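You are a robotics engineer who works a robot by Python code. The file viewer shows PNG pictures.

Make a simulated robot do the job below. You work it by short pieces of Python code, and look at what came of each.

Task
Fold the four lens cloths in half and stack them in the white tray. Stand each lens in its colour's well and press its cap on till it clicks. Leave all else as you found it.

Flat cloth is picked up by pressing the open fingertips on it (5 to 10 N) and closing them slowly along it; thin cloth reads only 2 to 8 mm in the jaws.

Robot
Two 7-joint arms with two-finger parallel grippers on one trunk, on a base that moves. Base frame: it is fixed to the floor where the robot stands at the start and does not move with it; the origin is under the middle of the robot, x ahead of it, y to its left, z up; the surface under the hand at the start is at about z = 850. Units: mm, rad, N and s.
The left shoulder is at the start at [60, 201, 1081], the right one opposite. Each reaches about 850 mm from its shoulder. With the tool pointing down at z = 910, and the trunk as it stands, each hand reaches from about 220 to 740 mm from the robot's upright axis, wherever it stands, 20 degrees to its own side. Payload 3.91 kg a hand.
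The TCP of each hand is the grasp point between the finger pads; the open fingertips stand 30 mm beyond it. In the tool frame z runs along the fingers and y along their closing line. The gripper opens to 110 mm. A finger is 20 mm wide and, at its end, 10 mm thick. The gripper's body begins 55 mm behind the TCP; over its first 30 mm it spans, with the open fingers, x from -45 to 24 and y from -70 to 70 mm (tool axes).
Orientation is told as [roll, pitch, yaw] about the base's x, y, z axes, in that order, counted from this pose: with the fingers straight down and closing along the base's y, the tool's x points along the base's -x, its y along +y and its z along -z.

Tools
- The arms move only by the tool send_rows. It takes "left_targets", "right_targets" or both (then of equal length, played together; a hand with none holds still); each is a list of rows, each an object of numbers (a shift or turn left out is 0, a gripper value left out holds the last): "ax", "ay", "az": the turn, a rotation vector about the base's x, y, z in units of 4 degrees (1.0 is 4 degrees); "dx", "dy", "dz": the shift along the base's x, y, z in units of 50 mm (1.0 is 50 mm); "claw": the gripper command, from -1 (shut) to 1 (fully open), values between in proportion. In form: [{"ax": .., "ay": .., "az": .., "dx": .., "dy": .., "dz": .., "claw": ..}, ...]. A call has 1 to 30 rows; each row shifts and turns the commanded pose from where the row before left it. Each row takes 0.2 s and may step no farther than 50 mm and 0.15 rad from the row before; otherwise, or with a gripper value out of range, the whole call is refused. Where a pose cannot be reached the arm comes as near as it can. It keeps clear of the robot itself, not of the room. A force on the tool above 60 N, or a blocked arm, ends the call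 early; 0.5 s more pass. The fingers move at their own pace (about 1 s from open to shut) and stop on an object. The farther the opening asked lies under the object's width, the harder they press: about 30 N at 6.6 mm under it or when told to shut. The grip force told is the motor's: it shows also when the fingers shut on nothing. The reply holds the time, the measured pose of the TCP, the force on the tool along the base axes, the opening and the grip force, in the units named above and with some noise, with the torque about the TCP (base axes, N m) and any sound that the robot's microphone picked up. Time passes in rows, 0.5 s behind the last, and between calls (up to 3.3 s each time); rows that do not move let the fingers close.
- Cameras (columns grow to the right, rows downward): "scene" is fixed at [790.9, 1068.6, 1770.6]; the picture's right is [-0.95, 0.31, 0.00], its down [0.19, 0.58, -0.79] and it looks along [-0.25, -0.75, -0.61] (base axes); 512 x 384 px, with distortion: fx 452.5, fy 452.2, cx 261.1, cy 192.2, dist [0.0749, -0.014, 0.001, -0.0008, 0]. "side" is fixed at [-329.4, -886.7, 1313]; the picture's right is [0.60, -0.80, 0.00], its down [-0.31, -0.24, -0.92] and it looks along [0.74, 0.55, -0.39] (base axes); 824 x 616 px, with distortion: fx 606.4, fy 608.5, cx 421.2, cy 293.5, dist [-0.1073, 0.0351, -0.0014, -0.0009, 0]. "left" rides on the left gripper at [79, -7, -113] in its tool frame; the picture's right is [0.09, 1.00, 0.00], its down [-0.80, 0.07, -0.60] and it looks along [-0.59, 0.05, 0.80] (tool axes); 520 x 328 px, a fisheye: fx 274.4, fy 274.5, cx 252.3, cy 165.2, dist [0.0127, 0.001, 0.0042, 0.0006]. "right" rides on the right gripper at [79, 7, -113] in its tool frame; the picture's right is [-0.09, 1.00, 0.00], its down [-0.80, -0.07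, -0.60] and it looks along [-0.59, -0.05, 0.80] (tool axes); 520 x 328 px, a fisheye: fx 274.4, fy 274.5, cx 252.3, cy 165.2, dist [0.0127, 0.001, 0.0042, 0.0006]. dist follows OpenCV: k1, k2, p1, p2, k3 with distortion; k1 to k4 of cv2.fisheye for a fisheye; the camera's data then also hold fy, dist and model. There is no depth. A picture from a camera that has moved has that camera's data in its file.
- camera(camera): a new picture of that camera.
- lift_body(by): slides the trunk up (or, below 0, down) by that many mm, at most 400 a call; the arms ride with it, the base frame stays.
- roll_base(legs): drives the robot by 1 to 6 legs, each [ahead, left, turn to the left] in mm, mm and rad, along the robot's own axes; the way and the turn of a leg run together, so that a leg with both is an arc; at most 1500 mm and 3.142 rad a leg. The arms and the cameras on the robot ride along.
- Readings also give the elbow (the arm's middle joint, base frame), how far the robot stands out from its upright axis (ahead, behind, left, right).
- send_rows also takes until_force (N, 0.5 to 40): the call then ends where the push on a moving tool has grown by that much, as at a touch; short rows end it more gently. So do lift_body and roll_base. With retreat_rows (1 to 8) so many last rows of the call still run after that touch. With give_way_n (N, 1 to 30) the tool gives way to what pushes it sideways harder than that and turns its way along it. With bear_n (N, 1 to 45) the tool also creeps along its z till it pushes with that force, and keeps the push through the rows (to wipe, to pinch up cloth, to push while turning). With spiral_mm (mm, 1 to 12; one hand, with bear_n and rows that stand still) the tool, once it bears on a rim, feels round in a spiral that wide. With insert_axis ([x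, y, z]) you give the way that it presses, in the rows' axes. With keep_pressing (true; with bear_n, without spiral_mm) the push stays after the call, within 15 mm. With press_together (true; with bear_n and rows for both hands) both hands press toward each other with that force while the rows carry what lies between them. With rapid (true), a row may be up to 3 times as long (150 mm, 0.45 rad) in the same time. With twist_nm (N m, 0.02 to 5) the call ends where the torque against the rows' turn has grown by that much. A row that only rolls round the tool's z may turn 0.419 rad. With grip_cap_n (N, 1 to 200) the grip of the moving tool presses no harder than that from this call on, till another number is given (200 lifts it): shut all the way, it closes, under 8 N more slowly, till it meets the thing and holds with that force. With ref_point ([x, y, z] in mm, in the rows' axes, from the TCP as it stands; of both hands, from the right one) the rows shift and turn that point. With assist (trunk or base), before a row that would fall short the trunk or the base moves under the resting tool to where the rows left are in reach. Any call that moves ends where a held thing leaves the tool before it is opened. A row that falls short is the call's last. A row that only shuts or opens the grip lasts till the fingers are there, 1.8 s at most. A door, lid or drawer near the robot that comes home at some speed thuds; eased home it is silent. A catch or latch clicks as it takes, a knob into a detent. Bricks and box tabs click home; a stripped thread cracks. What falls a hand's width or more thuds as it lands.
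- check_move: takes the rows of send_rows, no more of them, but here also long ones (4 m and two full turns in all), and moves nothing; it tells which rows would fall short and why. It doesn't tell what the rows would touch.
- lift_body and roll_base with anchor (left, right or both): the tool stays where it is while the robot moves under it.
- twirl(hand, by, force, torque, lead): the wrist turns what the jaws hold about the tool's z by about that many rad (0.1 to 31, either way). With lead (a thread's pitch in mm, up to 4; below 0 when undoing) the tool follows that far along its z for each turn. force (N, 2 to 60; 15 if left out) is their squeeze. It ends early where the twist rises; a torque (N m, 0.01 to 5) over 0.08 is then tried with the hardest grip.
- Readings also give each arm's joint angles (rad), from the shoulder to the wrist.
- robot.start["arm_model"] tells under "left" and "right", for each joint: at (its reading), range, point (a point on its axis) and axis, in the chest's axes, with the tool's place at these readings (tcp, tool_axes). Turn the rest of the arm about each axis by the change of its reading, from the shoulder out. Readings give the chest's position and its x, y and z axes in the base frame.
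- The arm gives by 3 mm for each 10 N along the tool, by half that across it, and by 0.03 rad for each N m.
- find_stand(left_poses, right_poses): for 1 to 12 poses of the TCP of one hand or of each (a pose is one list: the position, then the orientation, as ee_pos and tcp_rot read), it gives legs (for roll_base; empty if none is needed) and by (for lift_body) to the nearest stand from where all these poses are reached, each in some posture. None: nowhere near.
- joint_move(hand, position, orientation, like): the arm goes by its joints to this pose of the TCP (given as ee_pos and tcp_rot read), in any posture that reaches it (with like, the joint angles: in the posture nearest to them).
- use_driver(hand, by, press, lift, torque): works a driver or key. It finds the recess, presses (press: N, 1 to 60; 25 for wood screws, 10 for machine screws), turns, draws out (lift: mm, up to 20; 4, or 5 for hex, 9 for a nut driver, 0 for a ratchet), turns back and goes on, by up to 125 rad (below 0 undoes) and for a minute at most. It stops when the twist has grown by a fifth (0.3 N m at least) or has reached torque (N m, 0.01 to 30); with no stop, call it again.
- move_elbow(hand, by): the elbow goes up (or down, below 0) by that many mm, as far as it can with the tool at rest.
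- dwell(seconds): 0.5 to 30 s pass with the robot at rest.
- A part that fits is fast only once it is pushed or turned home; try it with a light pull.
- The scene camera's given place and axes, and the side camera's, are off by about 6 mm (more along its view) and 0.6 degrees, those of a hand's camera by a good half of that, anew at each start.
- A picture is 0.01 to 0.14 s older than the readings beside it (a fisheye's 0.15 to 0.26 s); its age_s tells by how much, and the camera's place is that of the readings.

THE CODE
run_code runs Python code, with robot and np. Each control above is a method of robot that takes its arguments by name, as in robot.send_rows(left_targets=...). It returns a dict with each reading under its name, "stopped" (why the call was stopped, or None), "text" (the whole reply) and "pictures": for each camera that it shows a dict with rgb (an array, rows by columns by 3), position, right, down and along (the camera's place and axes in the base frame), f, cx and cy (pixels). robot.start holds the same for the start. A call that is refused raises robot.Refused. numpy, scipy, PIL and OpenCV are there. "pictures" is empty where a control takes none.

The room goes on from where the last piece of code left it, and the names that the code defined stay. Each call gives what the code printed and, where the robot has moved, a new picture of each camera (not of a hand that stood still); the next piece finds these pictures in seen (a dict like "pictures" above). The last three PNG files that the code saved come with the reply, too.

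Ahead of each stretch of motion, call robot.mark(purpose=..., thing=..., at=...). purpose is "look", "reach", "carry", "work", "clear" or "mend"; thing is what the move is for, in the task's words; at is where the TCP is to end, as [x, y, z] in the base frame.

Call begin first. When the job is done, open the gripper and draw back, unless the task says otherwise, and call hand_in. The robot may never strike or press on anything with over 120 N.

Request:
begin()

```text
The code runs in /workdir/runs/start0.
time: 0.0
left_ee_pos: [496.5, 67.9, 1073.8]
left_tcp_rot: [-0.002, -0.002, -0.002]
left_wrist_force: [0.0, 0.0, 0.0]
left_ft_torque: [0.0, 0.0, 0.0]
left_width: 109.9
left_finger_force: 0.1
left_joint angles: [-0.485, 0.613, -0.105, 1.41, -0.276, 1.267, 0.496]
left_elbow: [232.0, 211.0, 1372.0]
right_ee_pos: [384.4, -416.8, 1092.1]
right_tcp_rot: [0.002, 0.002, 0.0]
right_wrist_force: [0.0, 0.0, 0.0]
right_ft_torque: [0.0, 0.0, 0.0]
right_width: 109.9
right_finger_force: 0.0
right_joint angles: [0.511, 0.12, 0.152, 1.639, -0.361, 1.274, -0.274]
right_elbow: [95.0, -335.0, 1389.0]
trunk travel left (down, up): [-525.0, 65.0]
robot x, y, heading: [1.4, 2.3, -0.002]
stands out: [550.0, 290.0, 300.0, 490.0]
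chest position: [1.8, -0.9, 1080.8]
chest axes: [[1.0, 0.0, -0.0017], [0.0, 1.0, 0.0008], [0.0017, -0.0008, 1.0]]
at 0 s; pictures: scene, right, left, side
```

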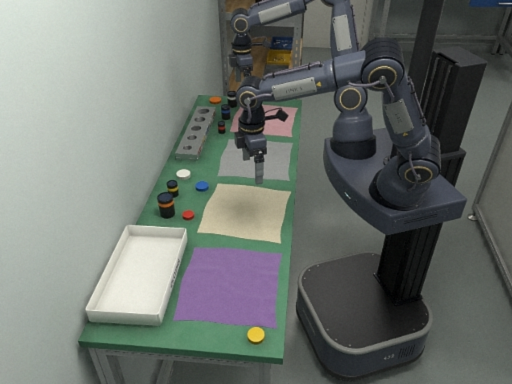

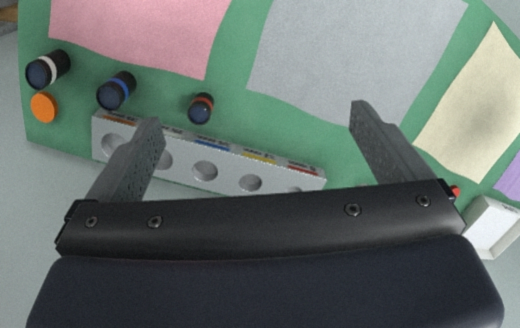

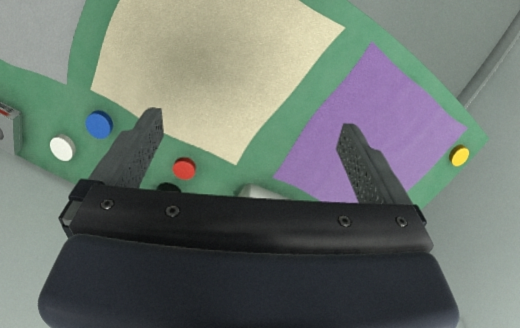

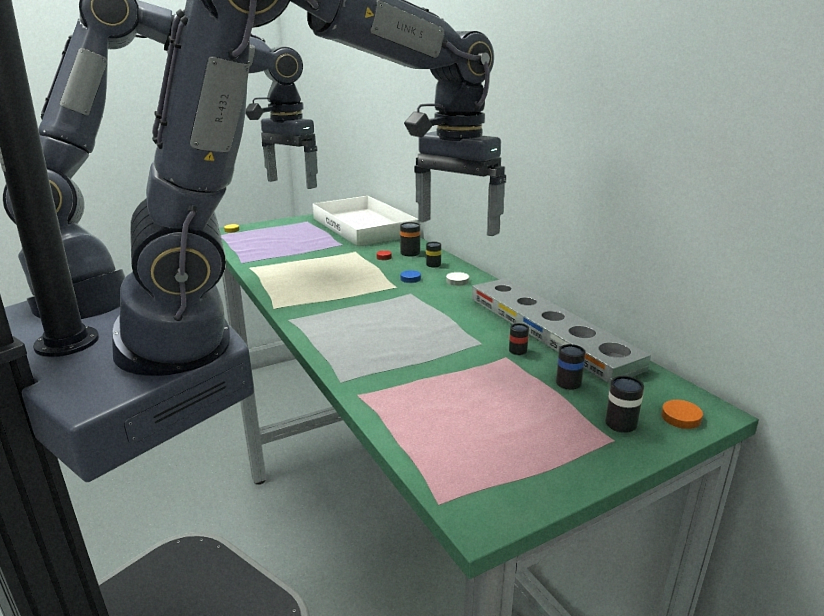

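```python
import numpy as np, cv2, json
from PIL import Image
print(robot.start.keys())
for k,v in robot.start['pictures'].items():
    print(k,{a:(b if a!='rgb' else b.shape) for a,b in v.items()})
print(robot.start['arm_model'])
print(robot.start['text'])
P0=robot.start['pictures']
def up(img,box=None,s=3,name='a.png'):
    if box: img=img[box[1]:box[3],box[0]:box[2]]
    o=cv2.resize(img,None,fx=s,fy=s,interpolation=cv2.INTER_CUBIC)
    Image.fromarray(o).save(name)
up(P0['scene']['rgb'],(60,70,330,384),4,'a.png')
up(P0['side']['rgb'],(420,220,780,460),4,'b.png')
up(P0['right']['rgb'],None,3,'c.png')
```

```text
dict_keys(['stopped', 'text', 'time', 'left_ee_pos', 'left_tcp_rot', 'left_wrist_force', 'left_ft_torque', 'left_width', 'left_finger_force', 'left_joint angles', 'left_elbow', 'right_ee_pos', 'right_tcp_rot', 'right_wrist_force', 'right_ft_torque', 'right_width', 'right_finger_force', 'right_joint angles', 'right_elbow', 'trunk travel left (down, up)', 'robot x, y, heading', 'stands out', 'chest position', 'chest axes', 'pictures', 'arm_model'])
scene {'position': array([ 790.9, 1068.6, 1770.6]), 'right': array([-0.9496,  0.3134,  0.    ]), 'down': array([ 0.1909,  0.5786, -0.7929]), 'along': array([-0.2485, -0.753 , -0.6093]), 'f': 452.5, 'cx': 261.1, 'cy': 192.2, 'fy': 452.2, 'dist': array([ 0.0749, -0.014 ,  0.001 , -0.0008,  0.    ]), 'model': 'radial', 'age_s': 0.037, 'rgb': (384, 512, 3)}
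right {'position': array([ 304.5, -409.1, 1205.7]), 'right': array([0.0878, 0.9962, 0.0011]), 'down': array([ 0.8024, -0.0713,  0.5926]), 'along': array([ 0.5905, -0.0511, -0.8055]), 'f': 274.4, 'cx': 252.3, 'cy': 165.2, 'fy': 274.5, 'dist': array([0.0127, 0.001 , 0.0042, 0.0006]), 'model': 'fisheye', 'age_s': 0.205, 'rgb': (328, 520, 3)}
left {'position': array([ 417.6,   62.3, 1187.7]), 'right': array([-0.0867,  0.9963, -0.0011]), 'down': array([0.8004, 0.0704, 0.5953]), 'along': array([ 0.5931,  0.0508, -0.8036]), 'f': 274.4, 'cx': 252.3, 'cy': 165.2, 'fy': 274.5, 'dist': array([0.0127, 0.001 , 0.0042, 0.0006]), 'model': 'fisheye', 'age_s': 0.202, 'rgb': (328, 520, 3)}
side {'position': array([-329.4, -886.7, 1313. ]), 'right': array([ 0.5995, -0.8004,  0.    ]), 'down': array([-0.3144, -0.2355, -0.9196]), 'along': array([ 0.736 ,  0.5513, -0.3928]), 'f': 606.4, 'cx': 421.2, 'cy': 293.5, 'fy': 608.5, 'dist': array([-0.1073,  0.0351, -0.0014, -0.0009,  0.    ]), 'model': 'radial', 'age_s': 0.062, 'rgb': (616, 824, 3)}
{'left': {'at': [-0.48485, 0.61191, -0.10385, 1.41075, -0.27506, 1.26659, 0.49532], 'range': [[-2.25147, 2.25147], [-1.46608, 2.05949], [-2.56563, 2.56563], [0.03491, 2.6529], [-2.86234, 2.86234], [-2.00713, 2.00713], [-3.00197, 3.00197]], 'point': [[58.4, 147.0, -151.0], [58.2, 202.3, 0.2], [109.5, 205.3, 87.5], [229.4, 212.4, 291.4], [313.3, 166.9, 262.1], [491.6, 70.2, 199.8], [492.0, 70.0, 129.8]], 'axis': [[-0.0016, 0.3436, 0.9391], [0.4666, 0.8309, -0.3033], [-0.5067, -0.0299, -0.8616], [0.3889, 0.884, -0.2594], [-0.8404, 0.4557, 0.2934], [0.4768, 0.879, 0.0003], [-0.0058, 0.0028, 1.0]], 'slides': [False, False, False, False, False, False, False], 'tcp': [492.8, 69.6, -5.2], 'tool_axes': [[-1.0, 0.0018, -0.0058], [0.0018, 1.0, -0.0028], [0.0058, -0.0028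, -1.0]]}, 'right': {'at': [0.51208, 0.11973, 0.15237, 1.63904, -0.36076, 1.27374, -0.27437], 'range': [[-2.25147, 2.25147], [-1.46608, 2.05949], [-2.56563, 2.56563], [0.03491, 2.6529], [-2.86234, 2.86234], [-2.00713, 2.00713], [-3.00197, 3.00197]], 'point': [[58.4, -145.5, -150.7], [58.2, -200.5, 0.5], [68.6, -240.6, 93.1], [92.8, -334.0, 309.1], [184.8, -359.9, 280.1], [380.2, -414.9, 218.5], [380.4, -415.0, 148.5]], 'axis': [[0.0016, 0.3422, -0.9397], [0.4896, 0.8191, 0.2991], [0.1026, -0.3947, 0.9131], [0.3525, 0.8728, 0.3377], [0.921, -0.2596, -0.2904], [0.2713, 0.9625, 0.0], [0.0024, -0.0007, -1.0]], 'slides': [False, False, False, False, False, False, False], 'tcp': [380.7, -415.1, 13.5], 'tool_axes': [[-1.0, 0.0004, -0.0024], [0.0004, 1.0, -0.0007], [0.0024, -0.0007, -1.0]]}}
time: 0.0
left_ee_pos: [496.5, 67.9, 1073.8]
left_tcp_rot: [-0.002, -0.002, -0.002]
left_wrist_force: [0.0, 0.0, 0.0]
left_ft_torque: [0.0, 0.0, 0.0]
left_width: 109.9
left_finger_force: 0.1
left_joint angles: [-0.485, 0.613, -0.105, 1.41, -0.276, 1.267, 0.496]
left_elbow: [232.0, 211.0, 1372.0]
right_ee_pos: [384.4, -416.8, 1092.1]
right_tcp_rot: [0.002, 0.002, 0.0]
right_wrist_force: [0.0, 0.0, 0.0]
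right_ft_torque: [0.0, 0.0, 0.0]
right_width: 109.9
right_finger_force: 0.0
right_joint angles: [0.511, 0.12, 0.152, 1.639, -0.361, 1.274, -0.274]
right_elbow: [95.0, -335.0, 1389.0]
trunk travel left (down, up): [-525.0, 65.0]
robot x, y, heading: [1.4, 2.3, -0.002]
stands out: [550.0, 290.0, 300.0, 490.0]
chest position: [1.8, -0.9, 1080.8]
chest axes: [[1.0, 0.0, -0.0017], [0.0, 1.0, 0.0008], [0.0017, -0.0008, 1.0]]
at 0 s; pictures: a.png, b.png, c.png
```

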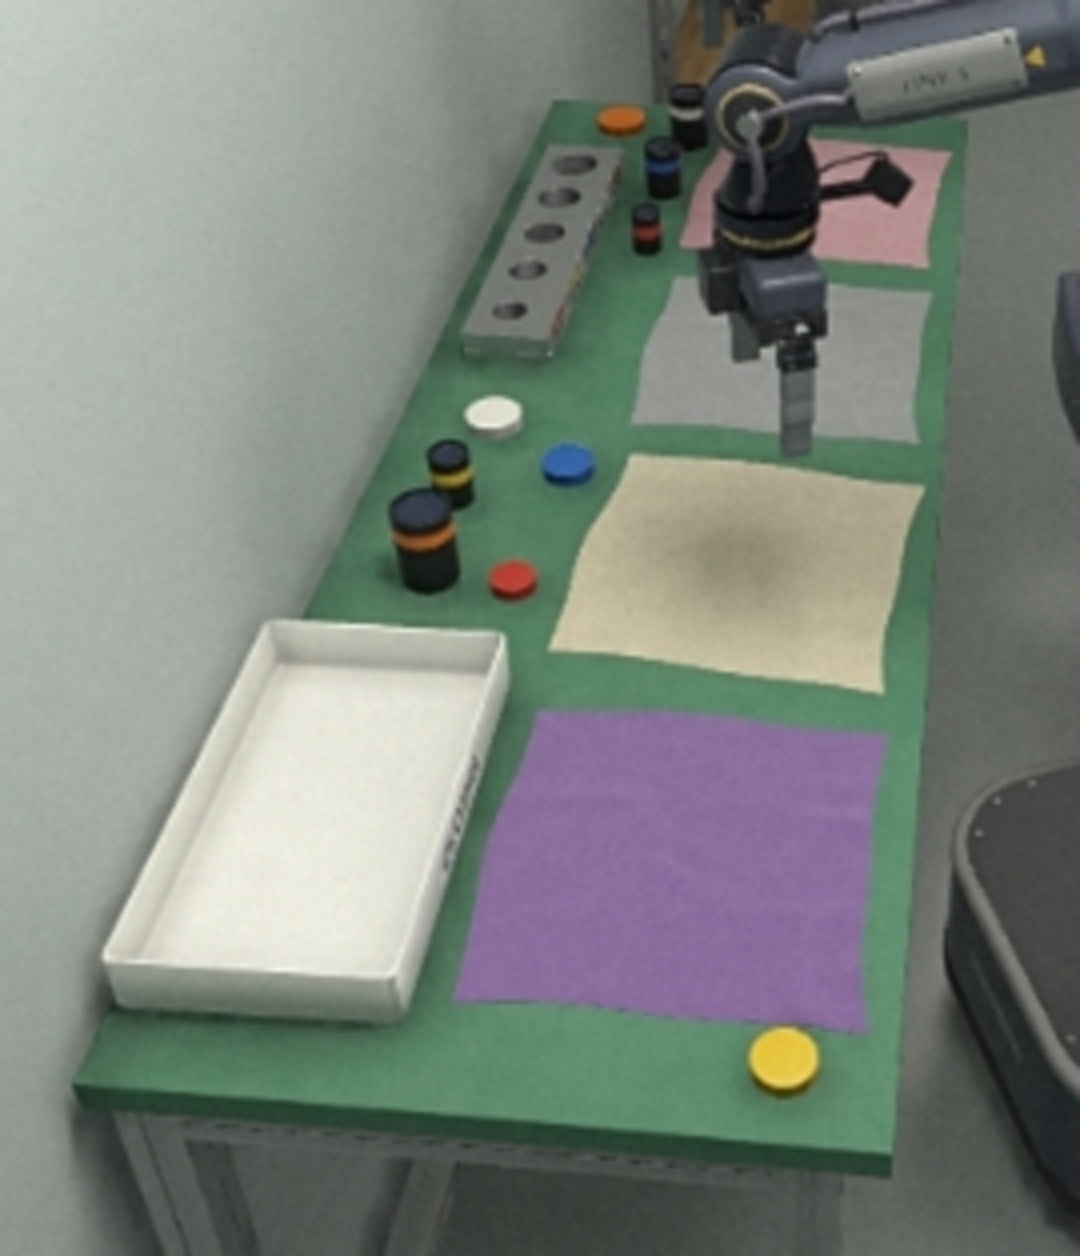

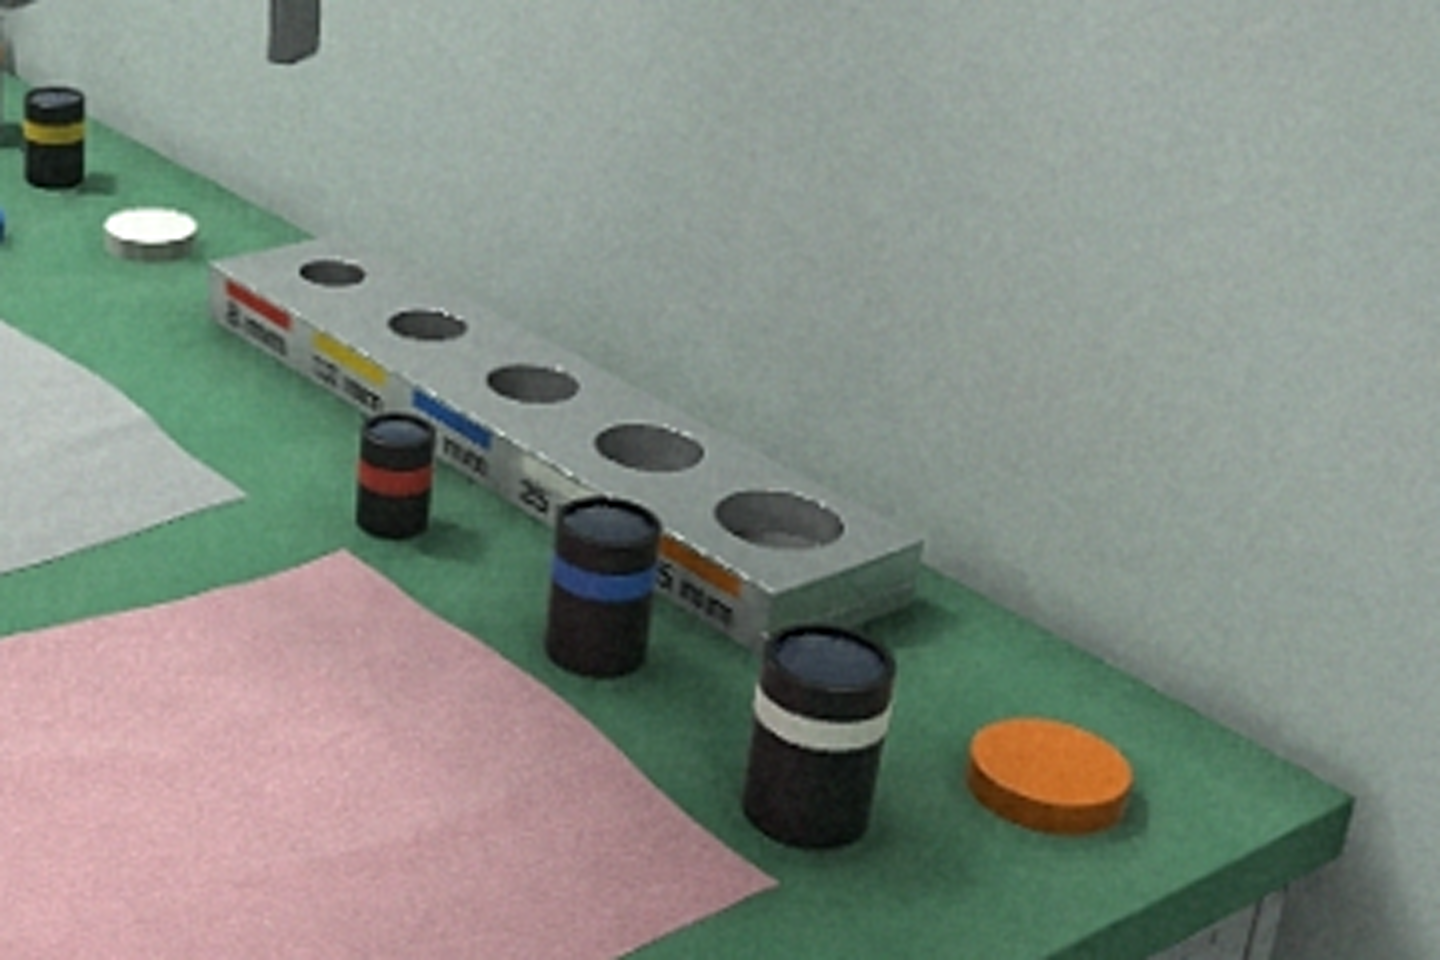

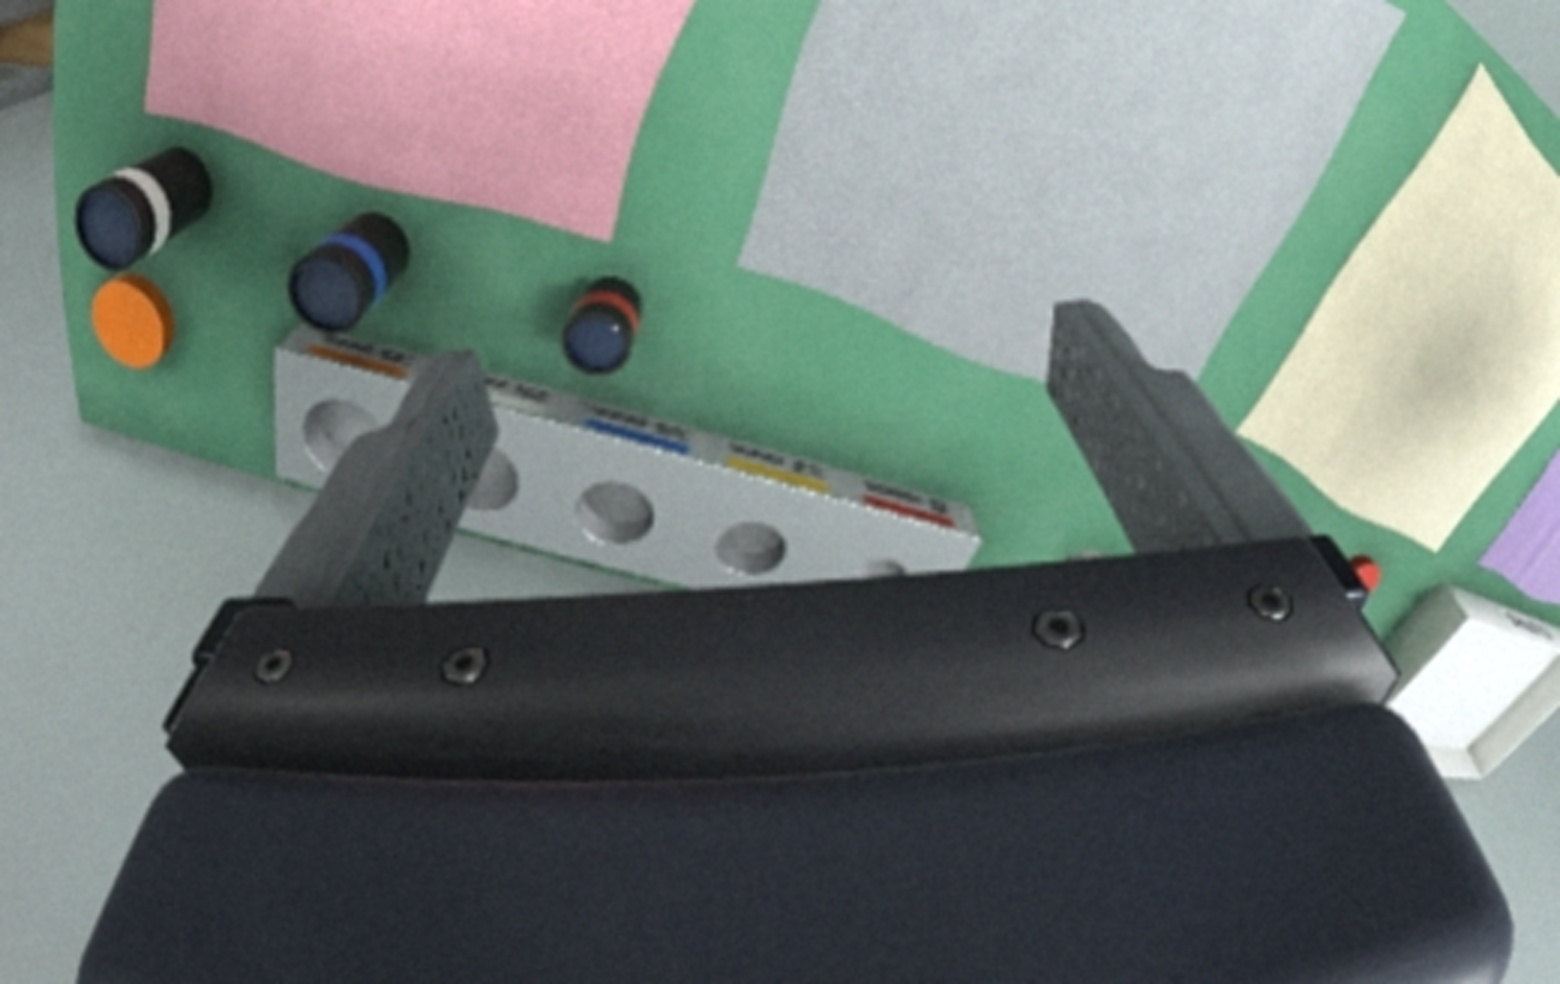

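```python
def Rcam(c): return np.array([c['right'],c['down'],c['along']],float)
def Kmat(c): return np.array([[c['f'],0,c['cx']],[0,c.get('fy',c['f']),c['cy']],[0,0,1.]])
def proj(c,P):
    P=np.atleast_2d(np.asarray(P,float))
    X=(P-c['position'])@Rcam(c).T
    d=c['dist']
    if c['model']=='fisheye':
        r=np.hypot(X[:,0],X[:,1]); th=np.arctan2(r,X[:,2])
        thd=th*(1+d[0]*th**2+d[1]*th**4+d[2]*th**6+d[3]*th**8)
        s=thd/np.maximum(r,1e-9); x=X[:,0]*s;y=X[:,1]*s
    else:
        a=X[:,0]/X[:,2];b=X[:,1]/X[:,2];r2=a*a+b*b
        rad=1+d[0]*r2+d[1]*r2**2+d[4]*r2**3
        x=a*rad+2*d[2]*a*b+d[3]*(r2+2*a*a); y=b*rad+d[2]*(r2+2*b*b)+2*d[3]*a*b
    return np.c_[c['f']*x+c['cx'],c.get('fy',c['f'])*y+c['cy']]
def ray(c,uv):
    uv=np.atleast_2d(np.asarray(uv,float))
    if c['model']=='fisheye':
        x=(uv[:,0]-c['cx'])/c['f'];y=(uv[:,1]-c['cy'])/c['fy'];thd=np.hypot(x,y);th=thd.copy();d=c['dist']
        for i in range(30): th=thd/(1+d[0]*th**2+d[1]*th**4+d[2]*th**6+d[3]*th**8)
        s=np.sin(th)/np.maximum(thd,1e-9); v=np.c_[x*s,y*s,np.cos(th)]
    else:
        n=cv2.undistortPointsIter(uv.reshape(-1,1,2),Kmat(c),np.array(c['dist']),None,None,(3,50,1e-9)).reshape(-1,2)
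        v=np.c_[n,np.ones(len(n))]; v/=np.linalg.norm(v,axis=1)[:,None]
    return v@np.linalg.inv(Rcam(c)).T
def onz(c,uv,z):
    r=ray(c,uv); t=(z-c['position'][2])/r[:,2]
    return c['position']+r*t[:,None]
def tri(obs):
    A=np.zeros((3,3));b=np.zeros(3);L=[]
    for c,uv in obs:
        r=ray(c,uv)[0];r/=np.linalg.norm(r);M=np.eye(3)-np.outer(r,r);A+=M;b+=M@c['position'];L.append((M,c['position']))
    p=np.linalg.solve(A,b)
    return p,[round(float(np.linalg.norm(M@(p-o))),1) for M,o in L]
def ortho(c,xr,yr,z=850,s=1.0,grid=50,img=None):
    # image up = +x, left = +y
    xs=np.arange(xr[1],xr[0],-1/s);ys=np.arange(yr[1],yr[0],-1/s)
    Y,X=np.meshgrid(ys,xs)
    uv=proj(c,np.c_[X.ravel(),Y.ravel(),np.full(X.size,z)]).astype(np.float32)
    o=cv2.remap(c['rgb'] if img is None else img,uv[:,0].reshape(X.shape),uv[:,1].reshape(X.shape),cv2.INTER_CUBIC)
    o=np.ascontiguousarray(o)
    if grid:
        ov=o.copy()
        for x in range(int(np.ceil(xr[0]/grid))*grid,int(xr[1])+1,grid):
            r=int(round((xr[1]-x)*s));cv2.line(ov,(0,r),(o.shape[1],r),(255,255,0),1)
        for y in range(int(np.ceil(yr[0]/grid))*grid,int(yr[1])+1,grid):
            r=int(round((yr[1]-y)*s));cv2.line(ov,(r,0),(r,o.shape[0]),(255,255,0),1)
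        o=cv2.addWeighted(o,0.75,ov,0.25,0)
        for x in range(int(np.ceil(xr[0]/grid))*grid,int(xr[1])+1,grid):
            r=int(round((xr[1]-x)*s));cv2.putText(o,str(x),(2,r-2),0,0.4,(255,0,0),1)
        for y in range(int(np.ceil(yr[0]/grid))*grid,int(yr[1])+1,grid):
            r=int(round((yr[1]-y)*s));cv2.putText(o,str(y),(r+2,12),0,0.4,(255,0,0),1)
    return o
def save(o,n): Image.fromarray(o).save(n)
xr=(230,830);yr=(-800,650)
save(np.vstack([ortho(P0['scene'],xr,yr),ortho(P0['side'],xr,yr)]),'a.png')
save(np.vstack([ortho(P0['left'],xr,yr),ortho(P0['right'],xr,yr)]),'b.png')
```

```text
at 0 s; pictures: a.png, b.png
```

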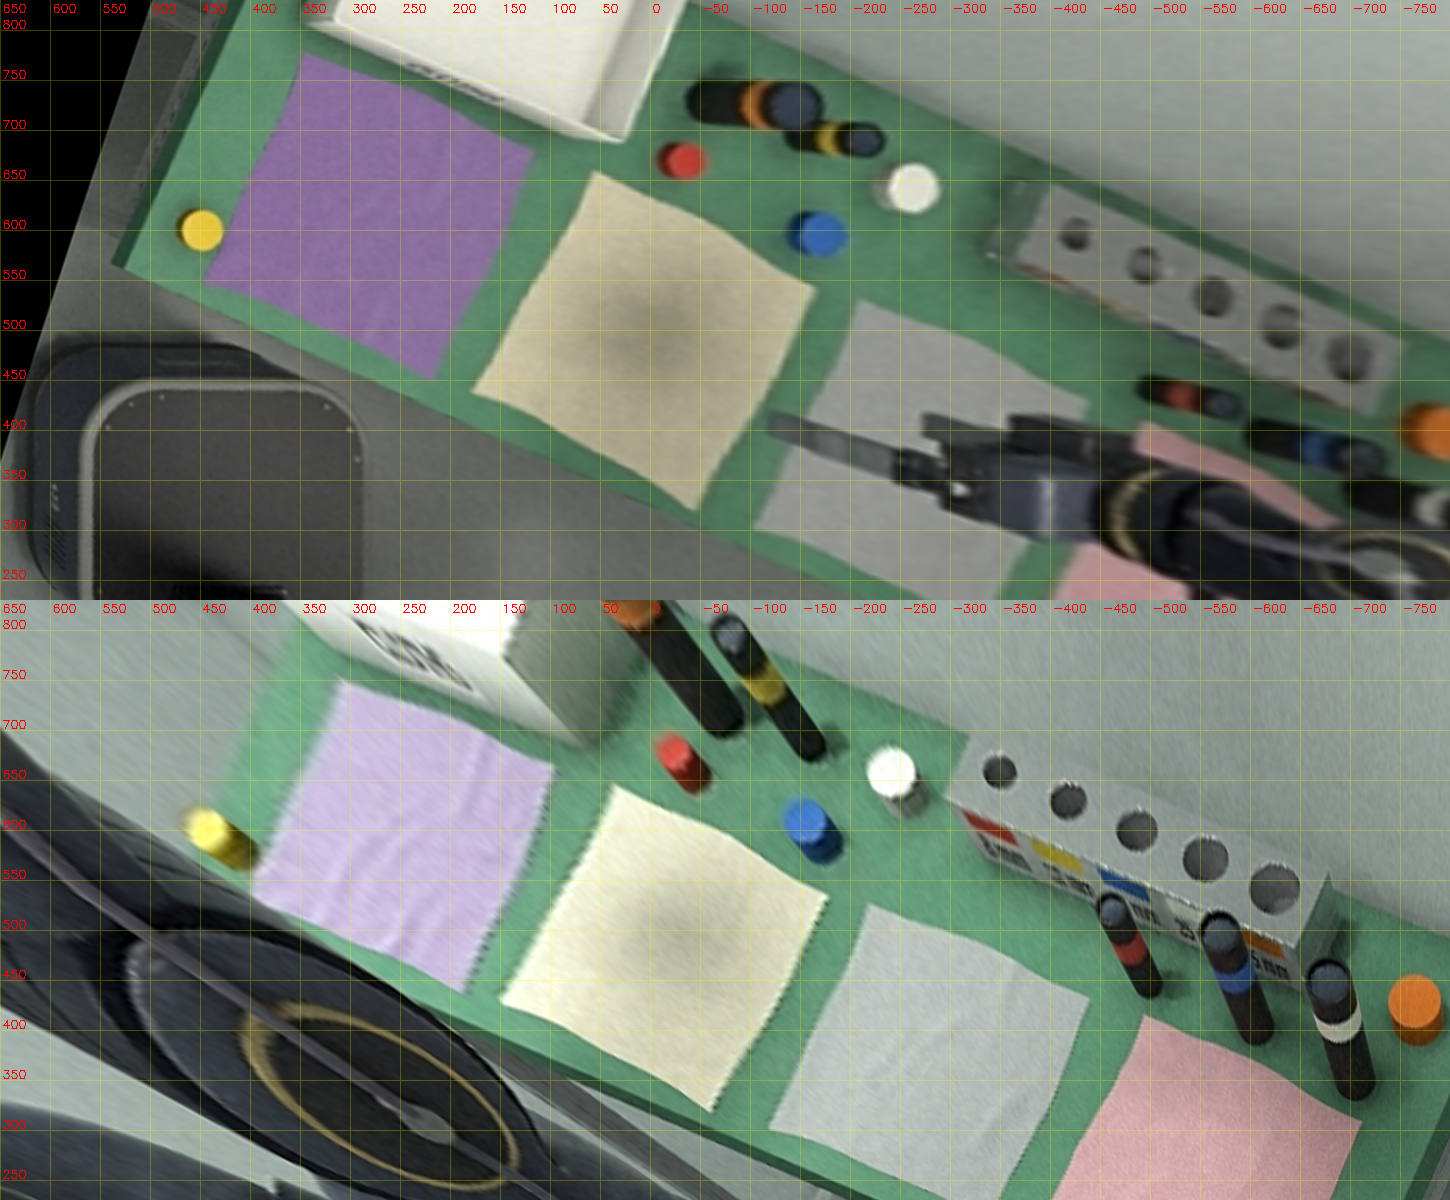

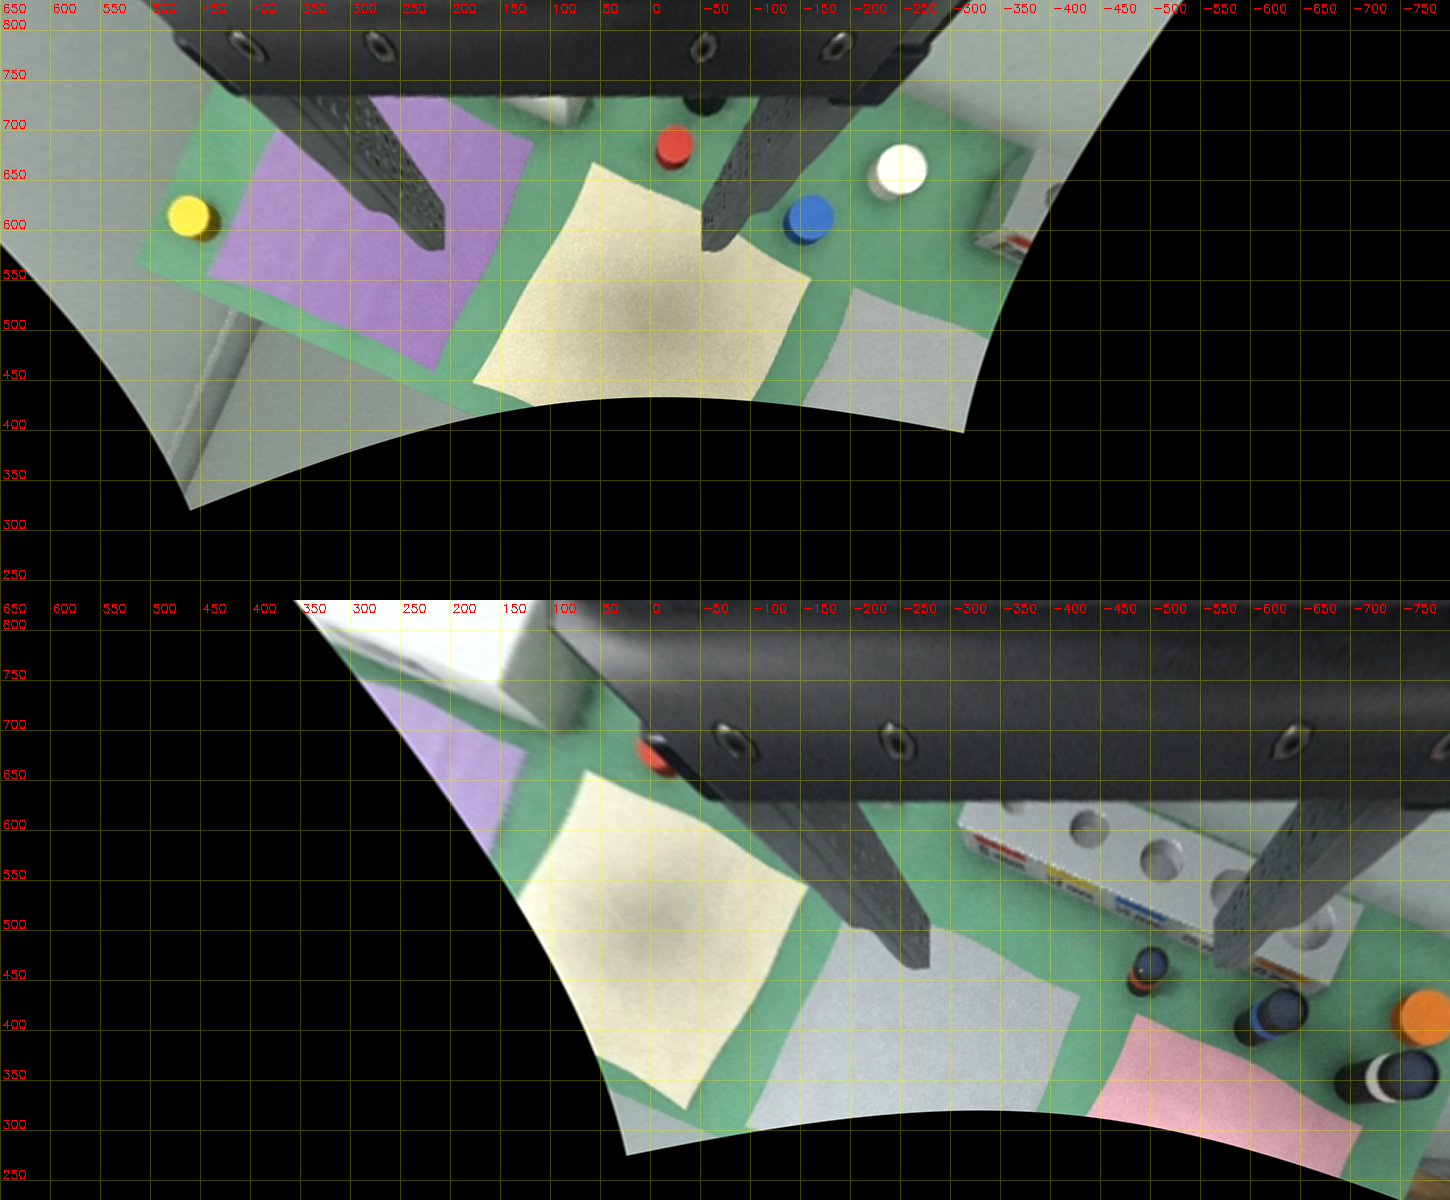

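```python
def snap(name,n=6):
    cs=[robot.camera(camera=name)['pictures'][name] for i in range(n)]
    c=dict(cs[-1]); c['rgb']=np.clip(np.mean([q['rgb'].astype(float) for q in cs],0)+0.5,0,255).astype(np.uint8)
    for k in ('position','right','down','along'): c[k]=np.mean([q[k] for q in cs],0)
    c['_sd']=np.std([q['position'] for q in cs],0)
    return c
S0={k:snap(k) for k in ('scene','side','left','right')}
for k in S0: print(k,S0[k]['position'],S0[k]['_sd'],S0[k]['along'])
TH=np.radians(-24.0)
def T2B(u,v,z=0): return np.array([np.cos(TH)*u-np.sin(TH)*v,np.sin(TH)*u+np.cos(TH)*v,z+0*u]).T
def B2T(p):
    p=np.asarray(p,float); return np.stack([np.cos(TH)*p[...,0]+np.sin(TH)*p[...,1],-np.sin(TH)*p[...,0]+np.cos(TH)*p[...,1],p[...,2]],-1)
def orthoT(c,ur,vr,z=850,s=1.0,grid=50):
    us=np.arange(ur[1],ur[0],-1/s);vs=np.arange(vr[1],vr[0],-1/s)
    V,U=np.meshgrid(vs,us)
    P=T2B(U.ravel(),V.ravel(),z)
    uv=proj(c,P).astype(np.float32)
    o=np.ascontiguousarray(cv2.remap(c['rgb'],uv[:,0].reshape(U.shape),uv[:,1].reshape(U.shape),cv2.INTER_CUBIC))
    if grid:
        ov=o.copy()
        gu=range(int(np.ceil(ur[0]/grid))*grid,int(ur[1])+1,grid);gv=range(int(np.ceil(vr[0]/grid))*grid,int(vr[1])+1,grid)
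        for x in gu: r=int(round((ur[1]-x)*s));cv2.line(ov,(0,r),(o.shape[1],r),(255,255,0),1)
        for y in gv: r=int(round((vr[1]-y)*s));cv2.line(ov,(r,0),(r,o.shape[0]),(255,255,0),1)
        o=cv2.addWeighted(o,0.75,ov,0.25,0)
        for x in gu: r=int(round((ur[1]-x)*s));cv2.putText(o,str(x),(2,r-2),0,0.4,(255,0,0),1)
        for y in gv: r=int(round((vr[1]-y)*s));cv2.putText(o,str(y),(r+2,12),0,0.4,(255,0,0),1)
    return o
ur=(250,850);vr=(-650,800)
save(np.vstack([orthoT(S0['scene'],ur,vr),orthoT(S0['side'],ur,vr)]),'a.png')
up(S0['scene']['rgb'],None,3,'b.png')
up(S0['side']['rgb'],(180,170,520,400),4,'c.png')
```

```text
scene [ 790.9 1068.6 1770.6] [0.00000000e+00 2.27373675e-13 2.27373675e-13] [-0.2485 -0.753  -0.6093]
side [-329.4 -886.7 1313. ] [5.68434189e-14 1.13686838e-13 0.00000000e+00] [ 0.736   0.5513 -0.3928]
left [ 417.6   62.3 1187.7] [5.68434189e-14 7.10542736e-15 0.00000000e+00] [ 0.5931  0.0508 -0.8036]
right [ 304.5 -409.1 1205.7] [0.00000000e+00 5.68434189e-14 0.00000000e+00] [ 0.5905 -0.0511 -0.8055]
at 0 s; pictures: a.png, b.png, c.png
```

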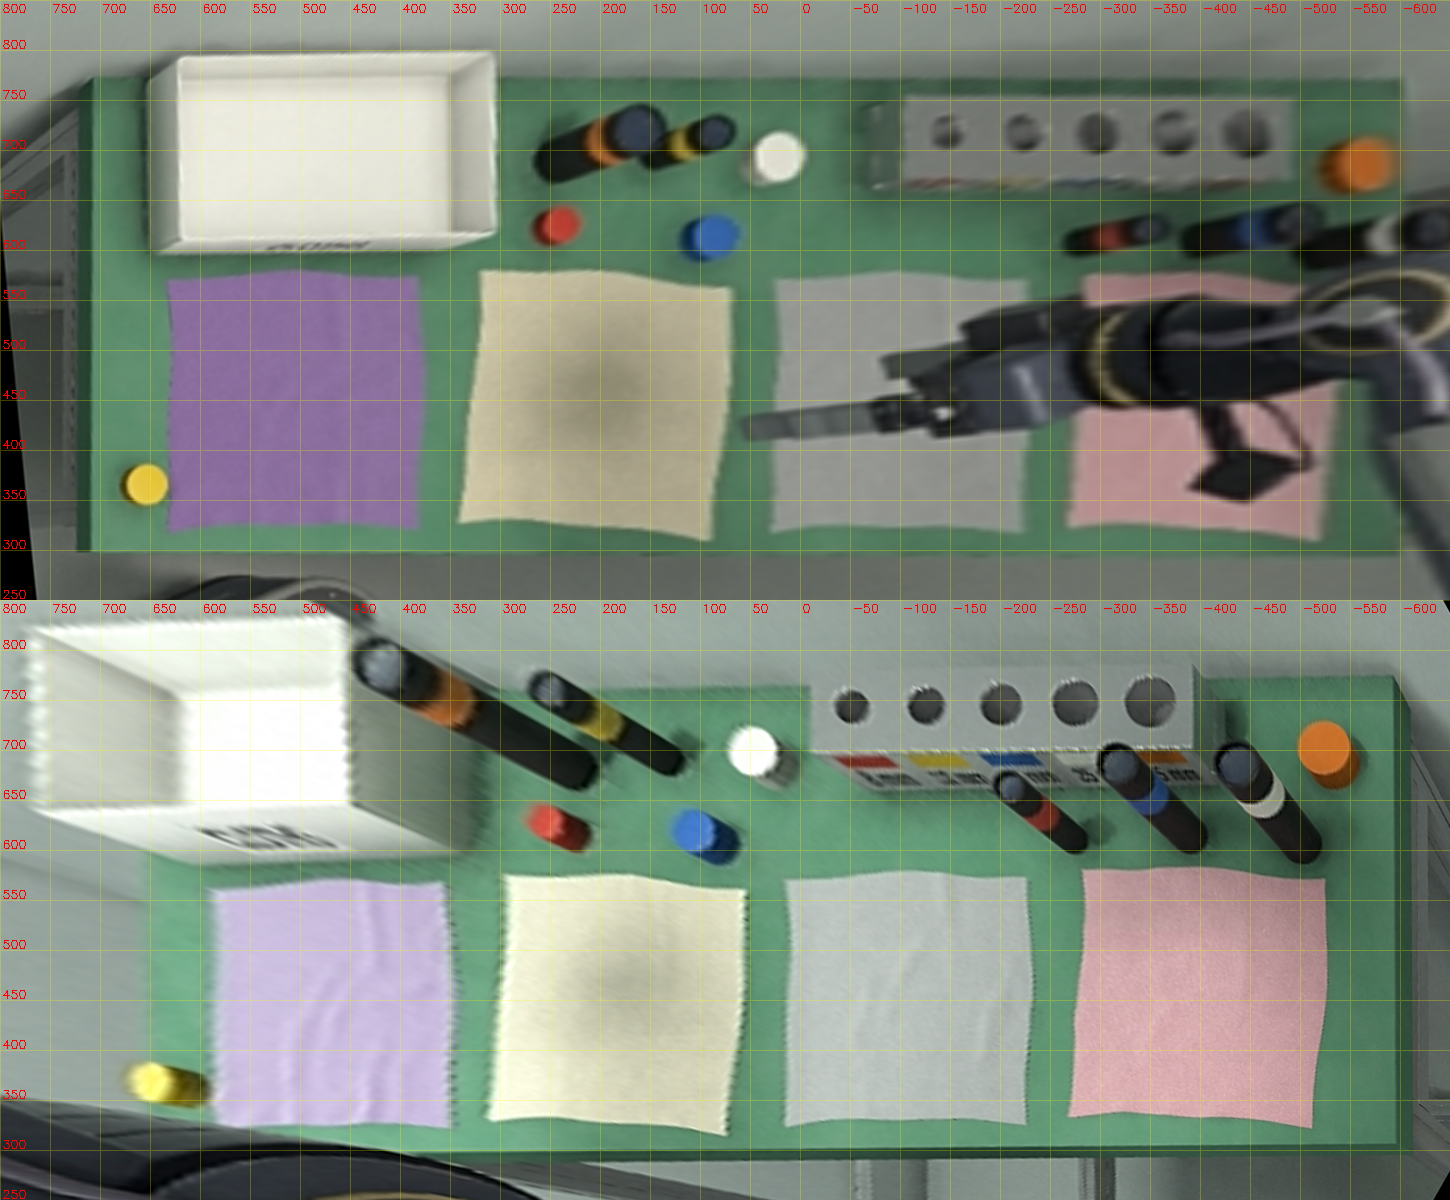

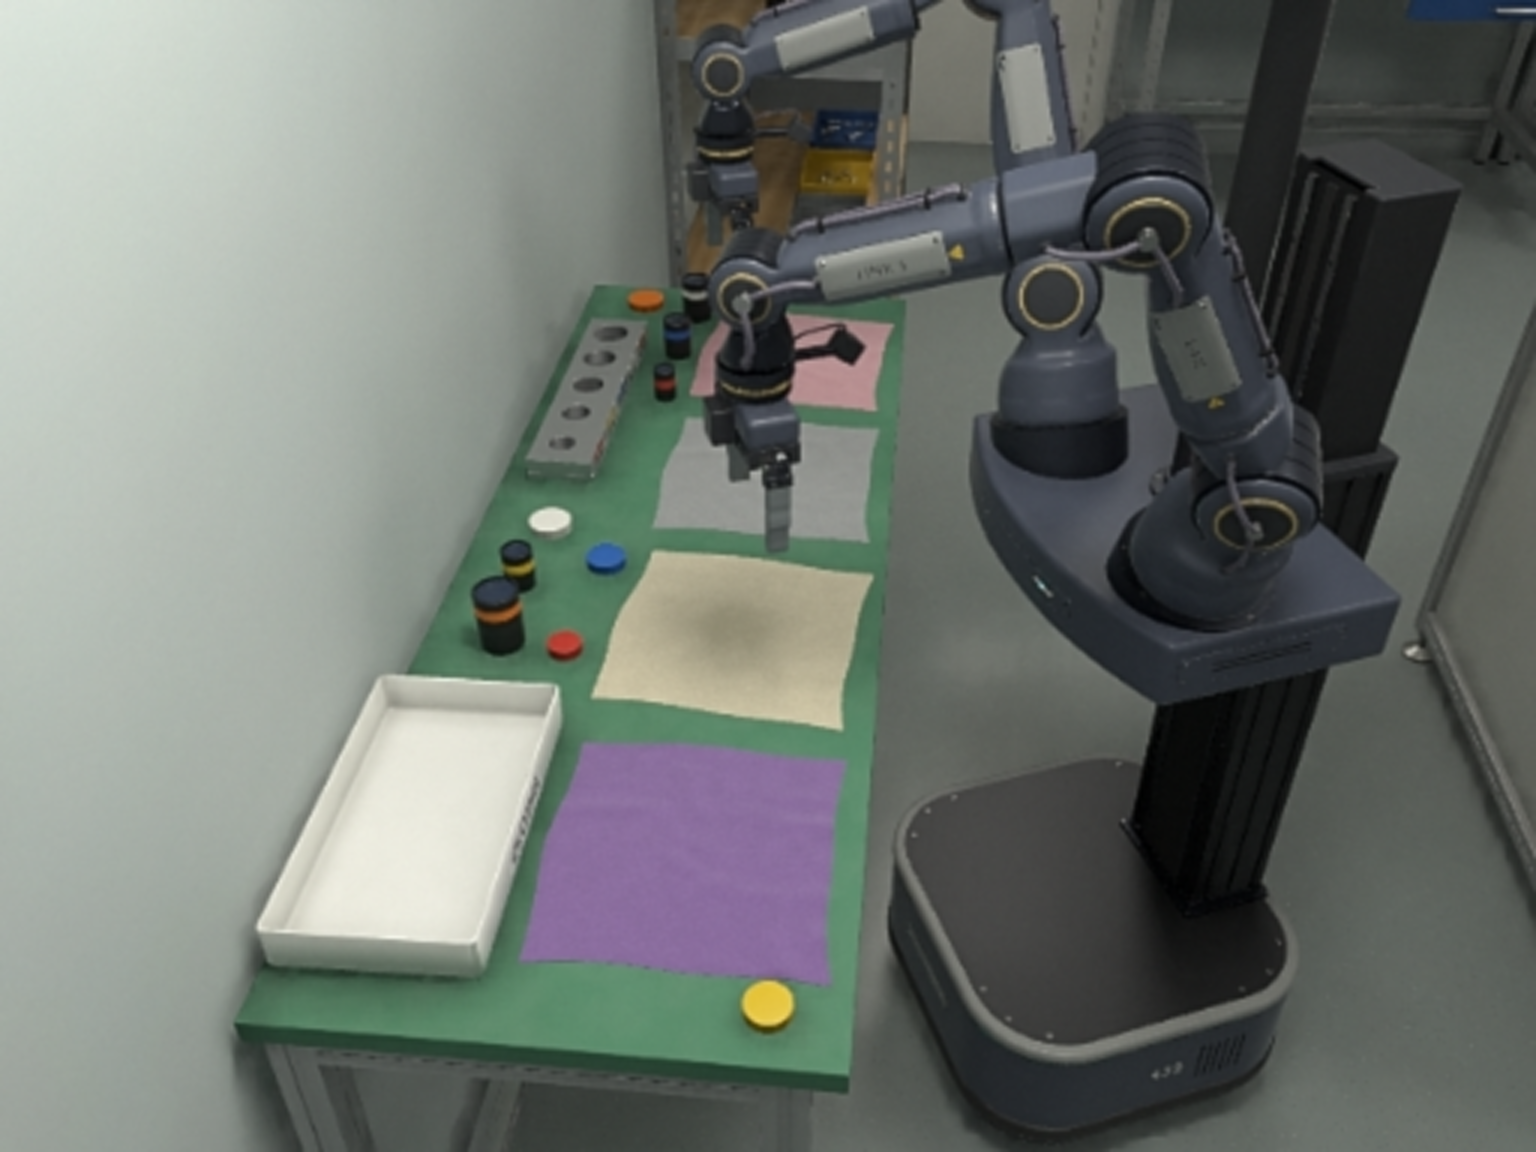

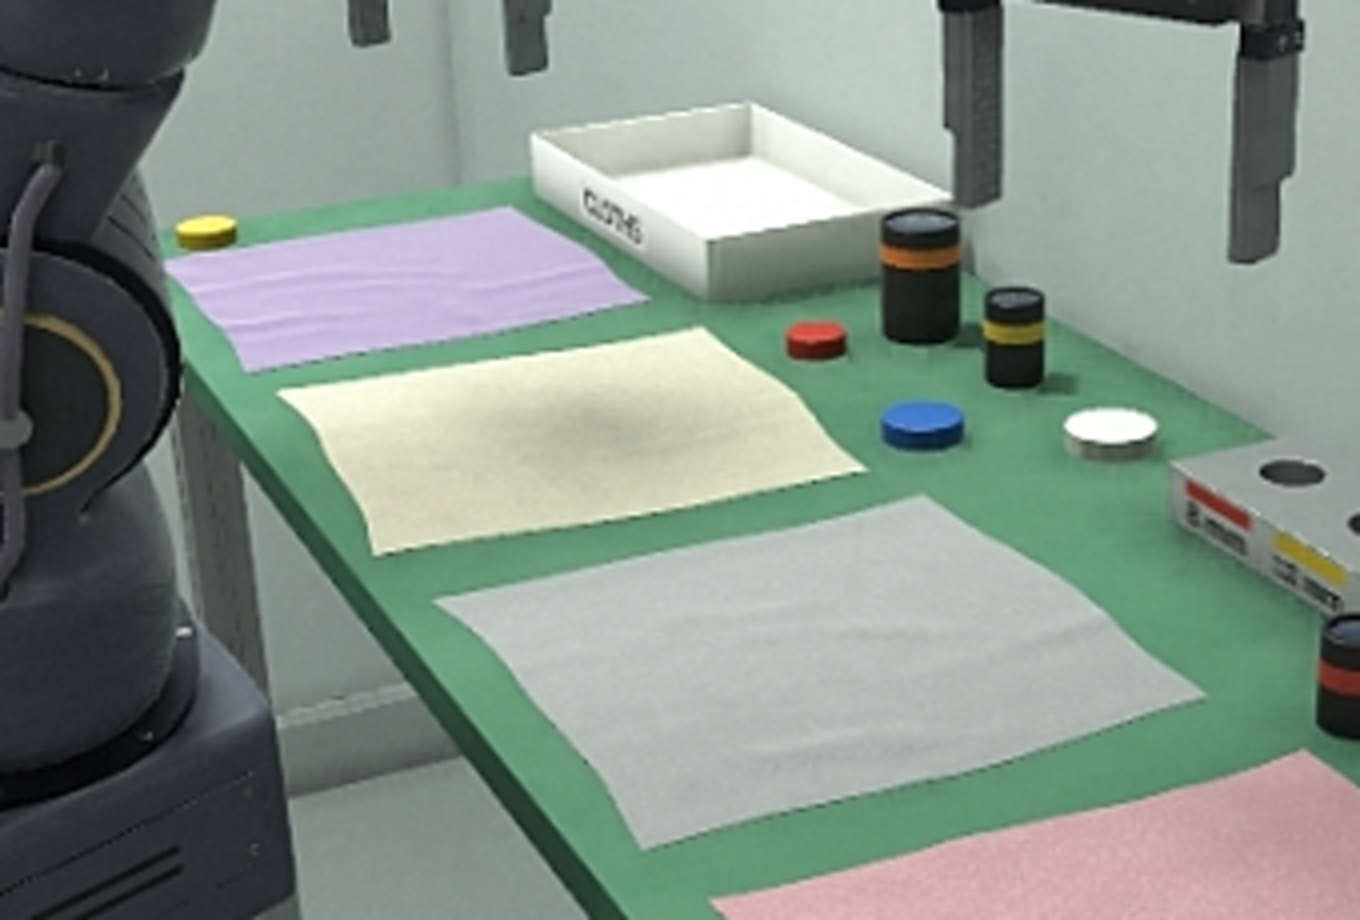

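```python
from scipy.optimize import least_squares
from scipy.spatial.transform import Rotation as Rot
def green(o):
    o=o.astype(float); return (o[...,1]-o[...,0])/(o.sum(-1)+30)
def cloth_mask(c,cen,half=165,s=2,z=851):
    o=orthoT(c,(cen[0]-half,cen[0]+half),(cen[1]-half,cen[1]+half),z,s,0)
    L=o.astype(float)
    return o
def corner(c,uv0,sg,z=851,s=4,R=32):
    # sg: direction (su,sv) into the cloth
    o=orthoT(c,(uv0[0]-R-15,uv0[0]+R+15),(uv0[1]-R-15,uv0[1]+R+15),z,s,0).astype(float)
    def px(u,v): return int((uv0[0]+R+15-u)*s),int((uv0[1]+R+15-v)*s)
    def col(u,v):
        r,q=px(u,v);return np.median(o[r-6:r+7,q-6:q+7].reshape(-1,3),0)
    ci=col(uv0[0]+sg[0]*25,uv0[1]+sg[1]*25); co=col(uv0[0]+sg[0]*25,uv0[1]-sg[1]*16)
    w=np.array([.3,.59,.11]); 
    d=ci-co; t=((o-co)@d)/(d@d)
    m=(t>0.5).astype(np.uint8); n,lab=cv2.connectedComponents(m); k=lab[px(uv0[0]+sg[0]*25,uv0[1]+sg[1]*25)]
    cs,_=cv2.findContours((lab==k).astype(np.uint8),cv2.RETR_EXTERNAL,cv2.CHAIN_APPROX_NONE)
    p=max(cs,key=len)[:,0,:].astype(float); U=uv0[0]+R+15-p[:,1]/s; V=uv0[1]+R+15-p[:,0]/s
    i=np.argmin(sg[0]*U+sg[1]*V); cu,cv_=U[i],V[i]
    a=(sg[0]*(U-cu)>5)&(sg[0]*(U-cu)<22)&(abs(V-cv_)<8); b=(sg[1]*(V-cv_)>5)&(sg[1]*(V-cv_)<22)&(abs(U-cu)<8)
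    pa=np.polyfit(U[a],V[a],1);pb=np.polyfit(V[b],U[b],1)
    v=(pa[0]*pb[1]+pa[1])/(1-pa[0]*pb[0]);u=pb[0]*v+pb[1]
    return np.array([u,v]),proj(c,T2B(u,v,z))[0]
SG={'FL':(-1,-1),'FR':(-1,1),'NL':(1,-1),'NR':(1,1)}
g={'scene':{'pFL':(570,633),'pFR':(572,382),'pNL':(320,633),'pNR':(322,380),'cFL':(579,321),'cFR':(562,69),'cNL':(328,343),'cNR':(309,89),'gFL':(570,27),'gNL':(318,30),'gNR':(318,-224),'kNL':(323,-268),'kNR':(310,-520),'kFL':(575,-283)},
'side':{'pFL':(560,588),'pFR':(567,355),'pNR':(323,349),'cFL':(574,294),'cFR':(560,55),'cNL':(330,313),'cNR':(315,73),'gFL':(569,14),'gFR':(572,-227),'gNL':(324,16),'gNR':(326,-226),'kFL':(580,-283),'kFR':(571,-525),'kNL':(334,-268),'kNR':(322,-512)}}
def bt(x,y): return tuple(B2T([x,y,0])[:2])
g['left']={'pFR':bt(688,117),'pNR':bt(458,216),'pNL':bt(555,443),'cFL':bt(668,58),'cFR':bt(552,-161),'cNL':bt(448,177),'gFL':bt(542,-203)}
g['right']={'pFR':bt(680,123),'cFL':bt(660,65),'cFR':bt(543,-159),'cNR':bt(321,-37),'gNL':bt(304,-96),'gFR':bt(434,-430),'kFL':bt(416,-486),'kFR':bt(302,-712)}
OBS={}
for cam in g:
    for n,uv0 in g[cam].items():
        try:
            t,p=corner(S0[cam],uv0,SG[n[1:]]);OBS[(cam,n)]=p;print(cam,n,t.round(1),p.round(1), np.round(t-uv0,1))
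        except Exception as e: print(cam,n,'fail',e)
```

```text
scene pFL [569.9 634.7] [172.5 320.2] [-0.1  1.7]
scene pFR [573.5 383.4] [194.  246.9] [1.5 1.4]
scene pNL [315.5 634.7] [277.3 328.8] [-4.5  1.7]
scene pNR [320.5 382.8] [281.9 253. ] [-1.5  2.8]
scene cFL [580.  320.3] [196.5 231.9] [ 1.  -0.7]
scene cFR [563.   68.9] [217.1 182.7] [ 1.  -0.1]
scene cNL [327.  343.1] [280.5 243.1] [-1.   0.1]
scene cNR [308.   91.1] [291.2 191.1] [-1.   2.1]
scene gFL [571.4  27.7] [216.8 175.6] [1.4 0.7]
scene gNL [318.   29.3] [289.1 180.1] [ 0.  -0.7]
scene gNR [ 317.1 -221.3] [292.7 142.5] [-0.9  2.7]
scene kNL [ 321.6 -261.9] [292.  137.1] [-1.4  6.1]
scene kNR [ 308.4 -517.4] [297.7 107.5] [-1.6  2.6]
scene kFL [ 575.3 -273.9] [229.  132.3] [0.3 9.1]
side pFL [558.5 586.5] [306.5 220.9] [-1.5 -1.5]
side pFR [567.4 353.9] [342.3 244.3] [ 0.4 -1.1]
side pNR [321.5 348.2] [240.7 262.5] [-1.5 -0.8]
side cFL [574.  291.9] [355.1 251.3] [-0.  -2.1]
side cFR [560.3  54.1] [396.4 286.8] [ 0.3 -0.9]
side cNL [328.2 308.3] [248.2 267.5] [-1.8 -4.7]
side cNR [314.5  73.8] [273.  308.1] [-0.5  0.8]
side gFL [569.5  13.4] [410.1 292.9] [ 0.5 -0.6]
side gFR [ 572.3 -227.6] [481.6 343.3] [ 0.3 -0.6]
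side gNL [322.7  13.2] [287.4 319.6] [-1.3 -2.8]
side gNR [ 325.  -226.6] [339.9 381.9] [-1.  -0.6]
side kFL [ 579.3 -283.3] [505.4 356.8] [-0.7 -0.3]
side kFR [ 569.8 -524.5] [613.2 440. ] [-1.2  0.5]
side kNL [ 332.4 -269.6] [356.5 394.8] [-1.6 -1.6]
side kNR [ 321.6 -512.4] [438.1 504.2] [-0.4 -0.4]
left pFR [580.2 385.4] [271.7 177.1] [-0.7 -1.3]
left pNR [330.4 384.4] [371.5  41. ] [-0.1  0.8]
left pNL [325.4 630.1] [467.7 127.3] [-1.5 -0.3]
left cFL [586.6 324.3] [235.3 164.9] [-0.  -0.3]
left cFR [569.4  78.1] [90.  89.5] [-0.4  0.6]
left cNL [336.6 344.7] [345.   27.1] [-0.7  0.8]
left gFL [578.5  36.1] [66.2 84.7] [0.7 1.1]
right pFR [569.6 389. ] [492.3 187.4] [-1.6  0.1]
right cFL [577.  325.8] [478.2 183.8] [ 0.5 -2. ]
right cFR [561.  76.] [411.3 143.8] [0.2 0.4]
right cNR [307.6  98.2] [493.3  20.8] [-0.6  1.5]
right gNL [314.3  36.6] [468.8   2.8] [-2.5  0.7]
right gFR [ 572.  -216.2] [245.   88.4] [0.6 0.1]
right kFL [ 578.2 -273.9] [203.1  80.4] [0.5 0.9]
right kFR [ 566.6 -526.4] [47.7 36.6] [1.1 1.2]
at 0 s; pictures: none, as the robot has not moved
```

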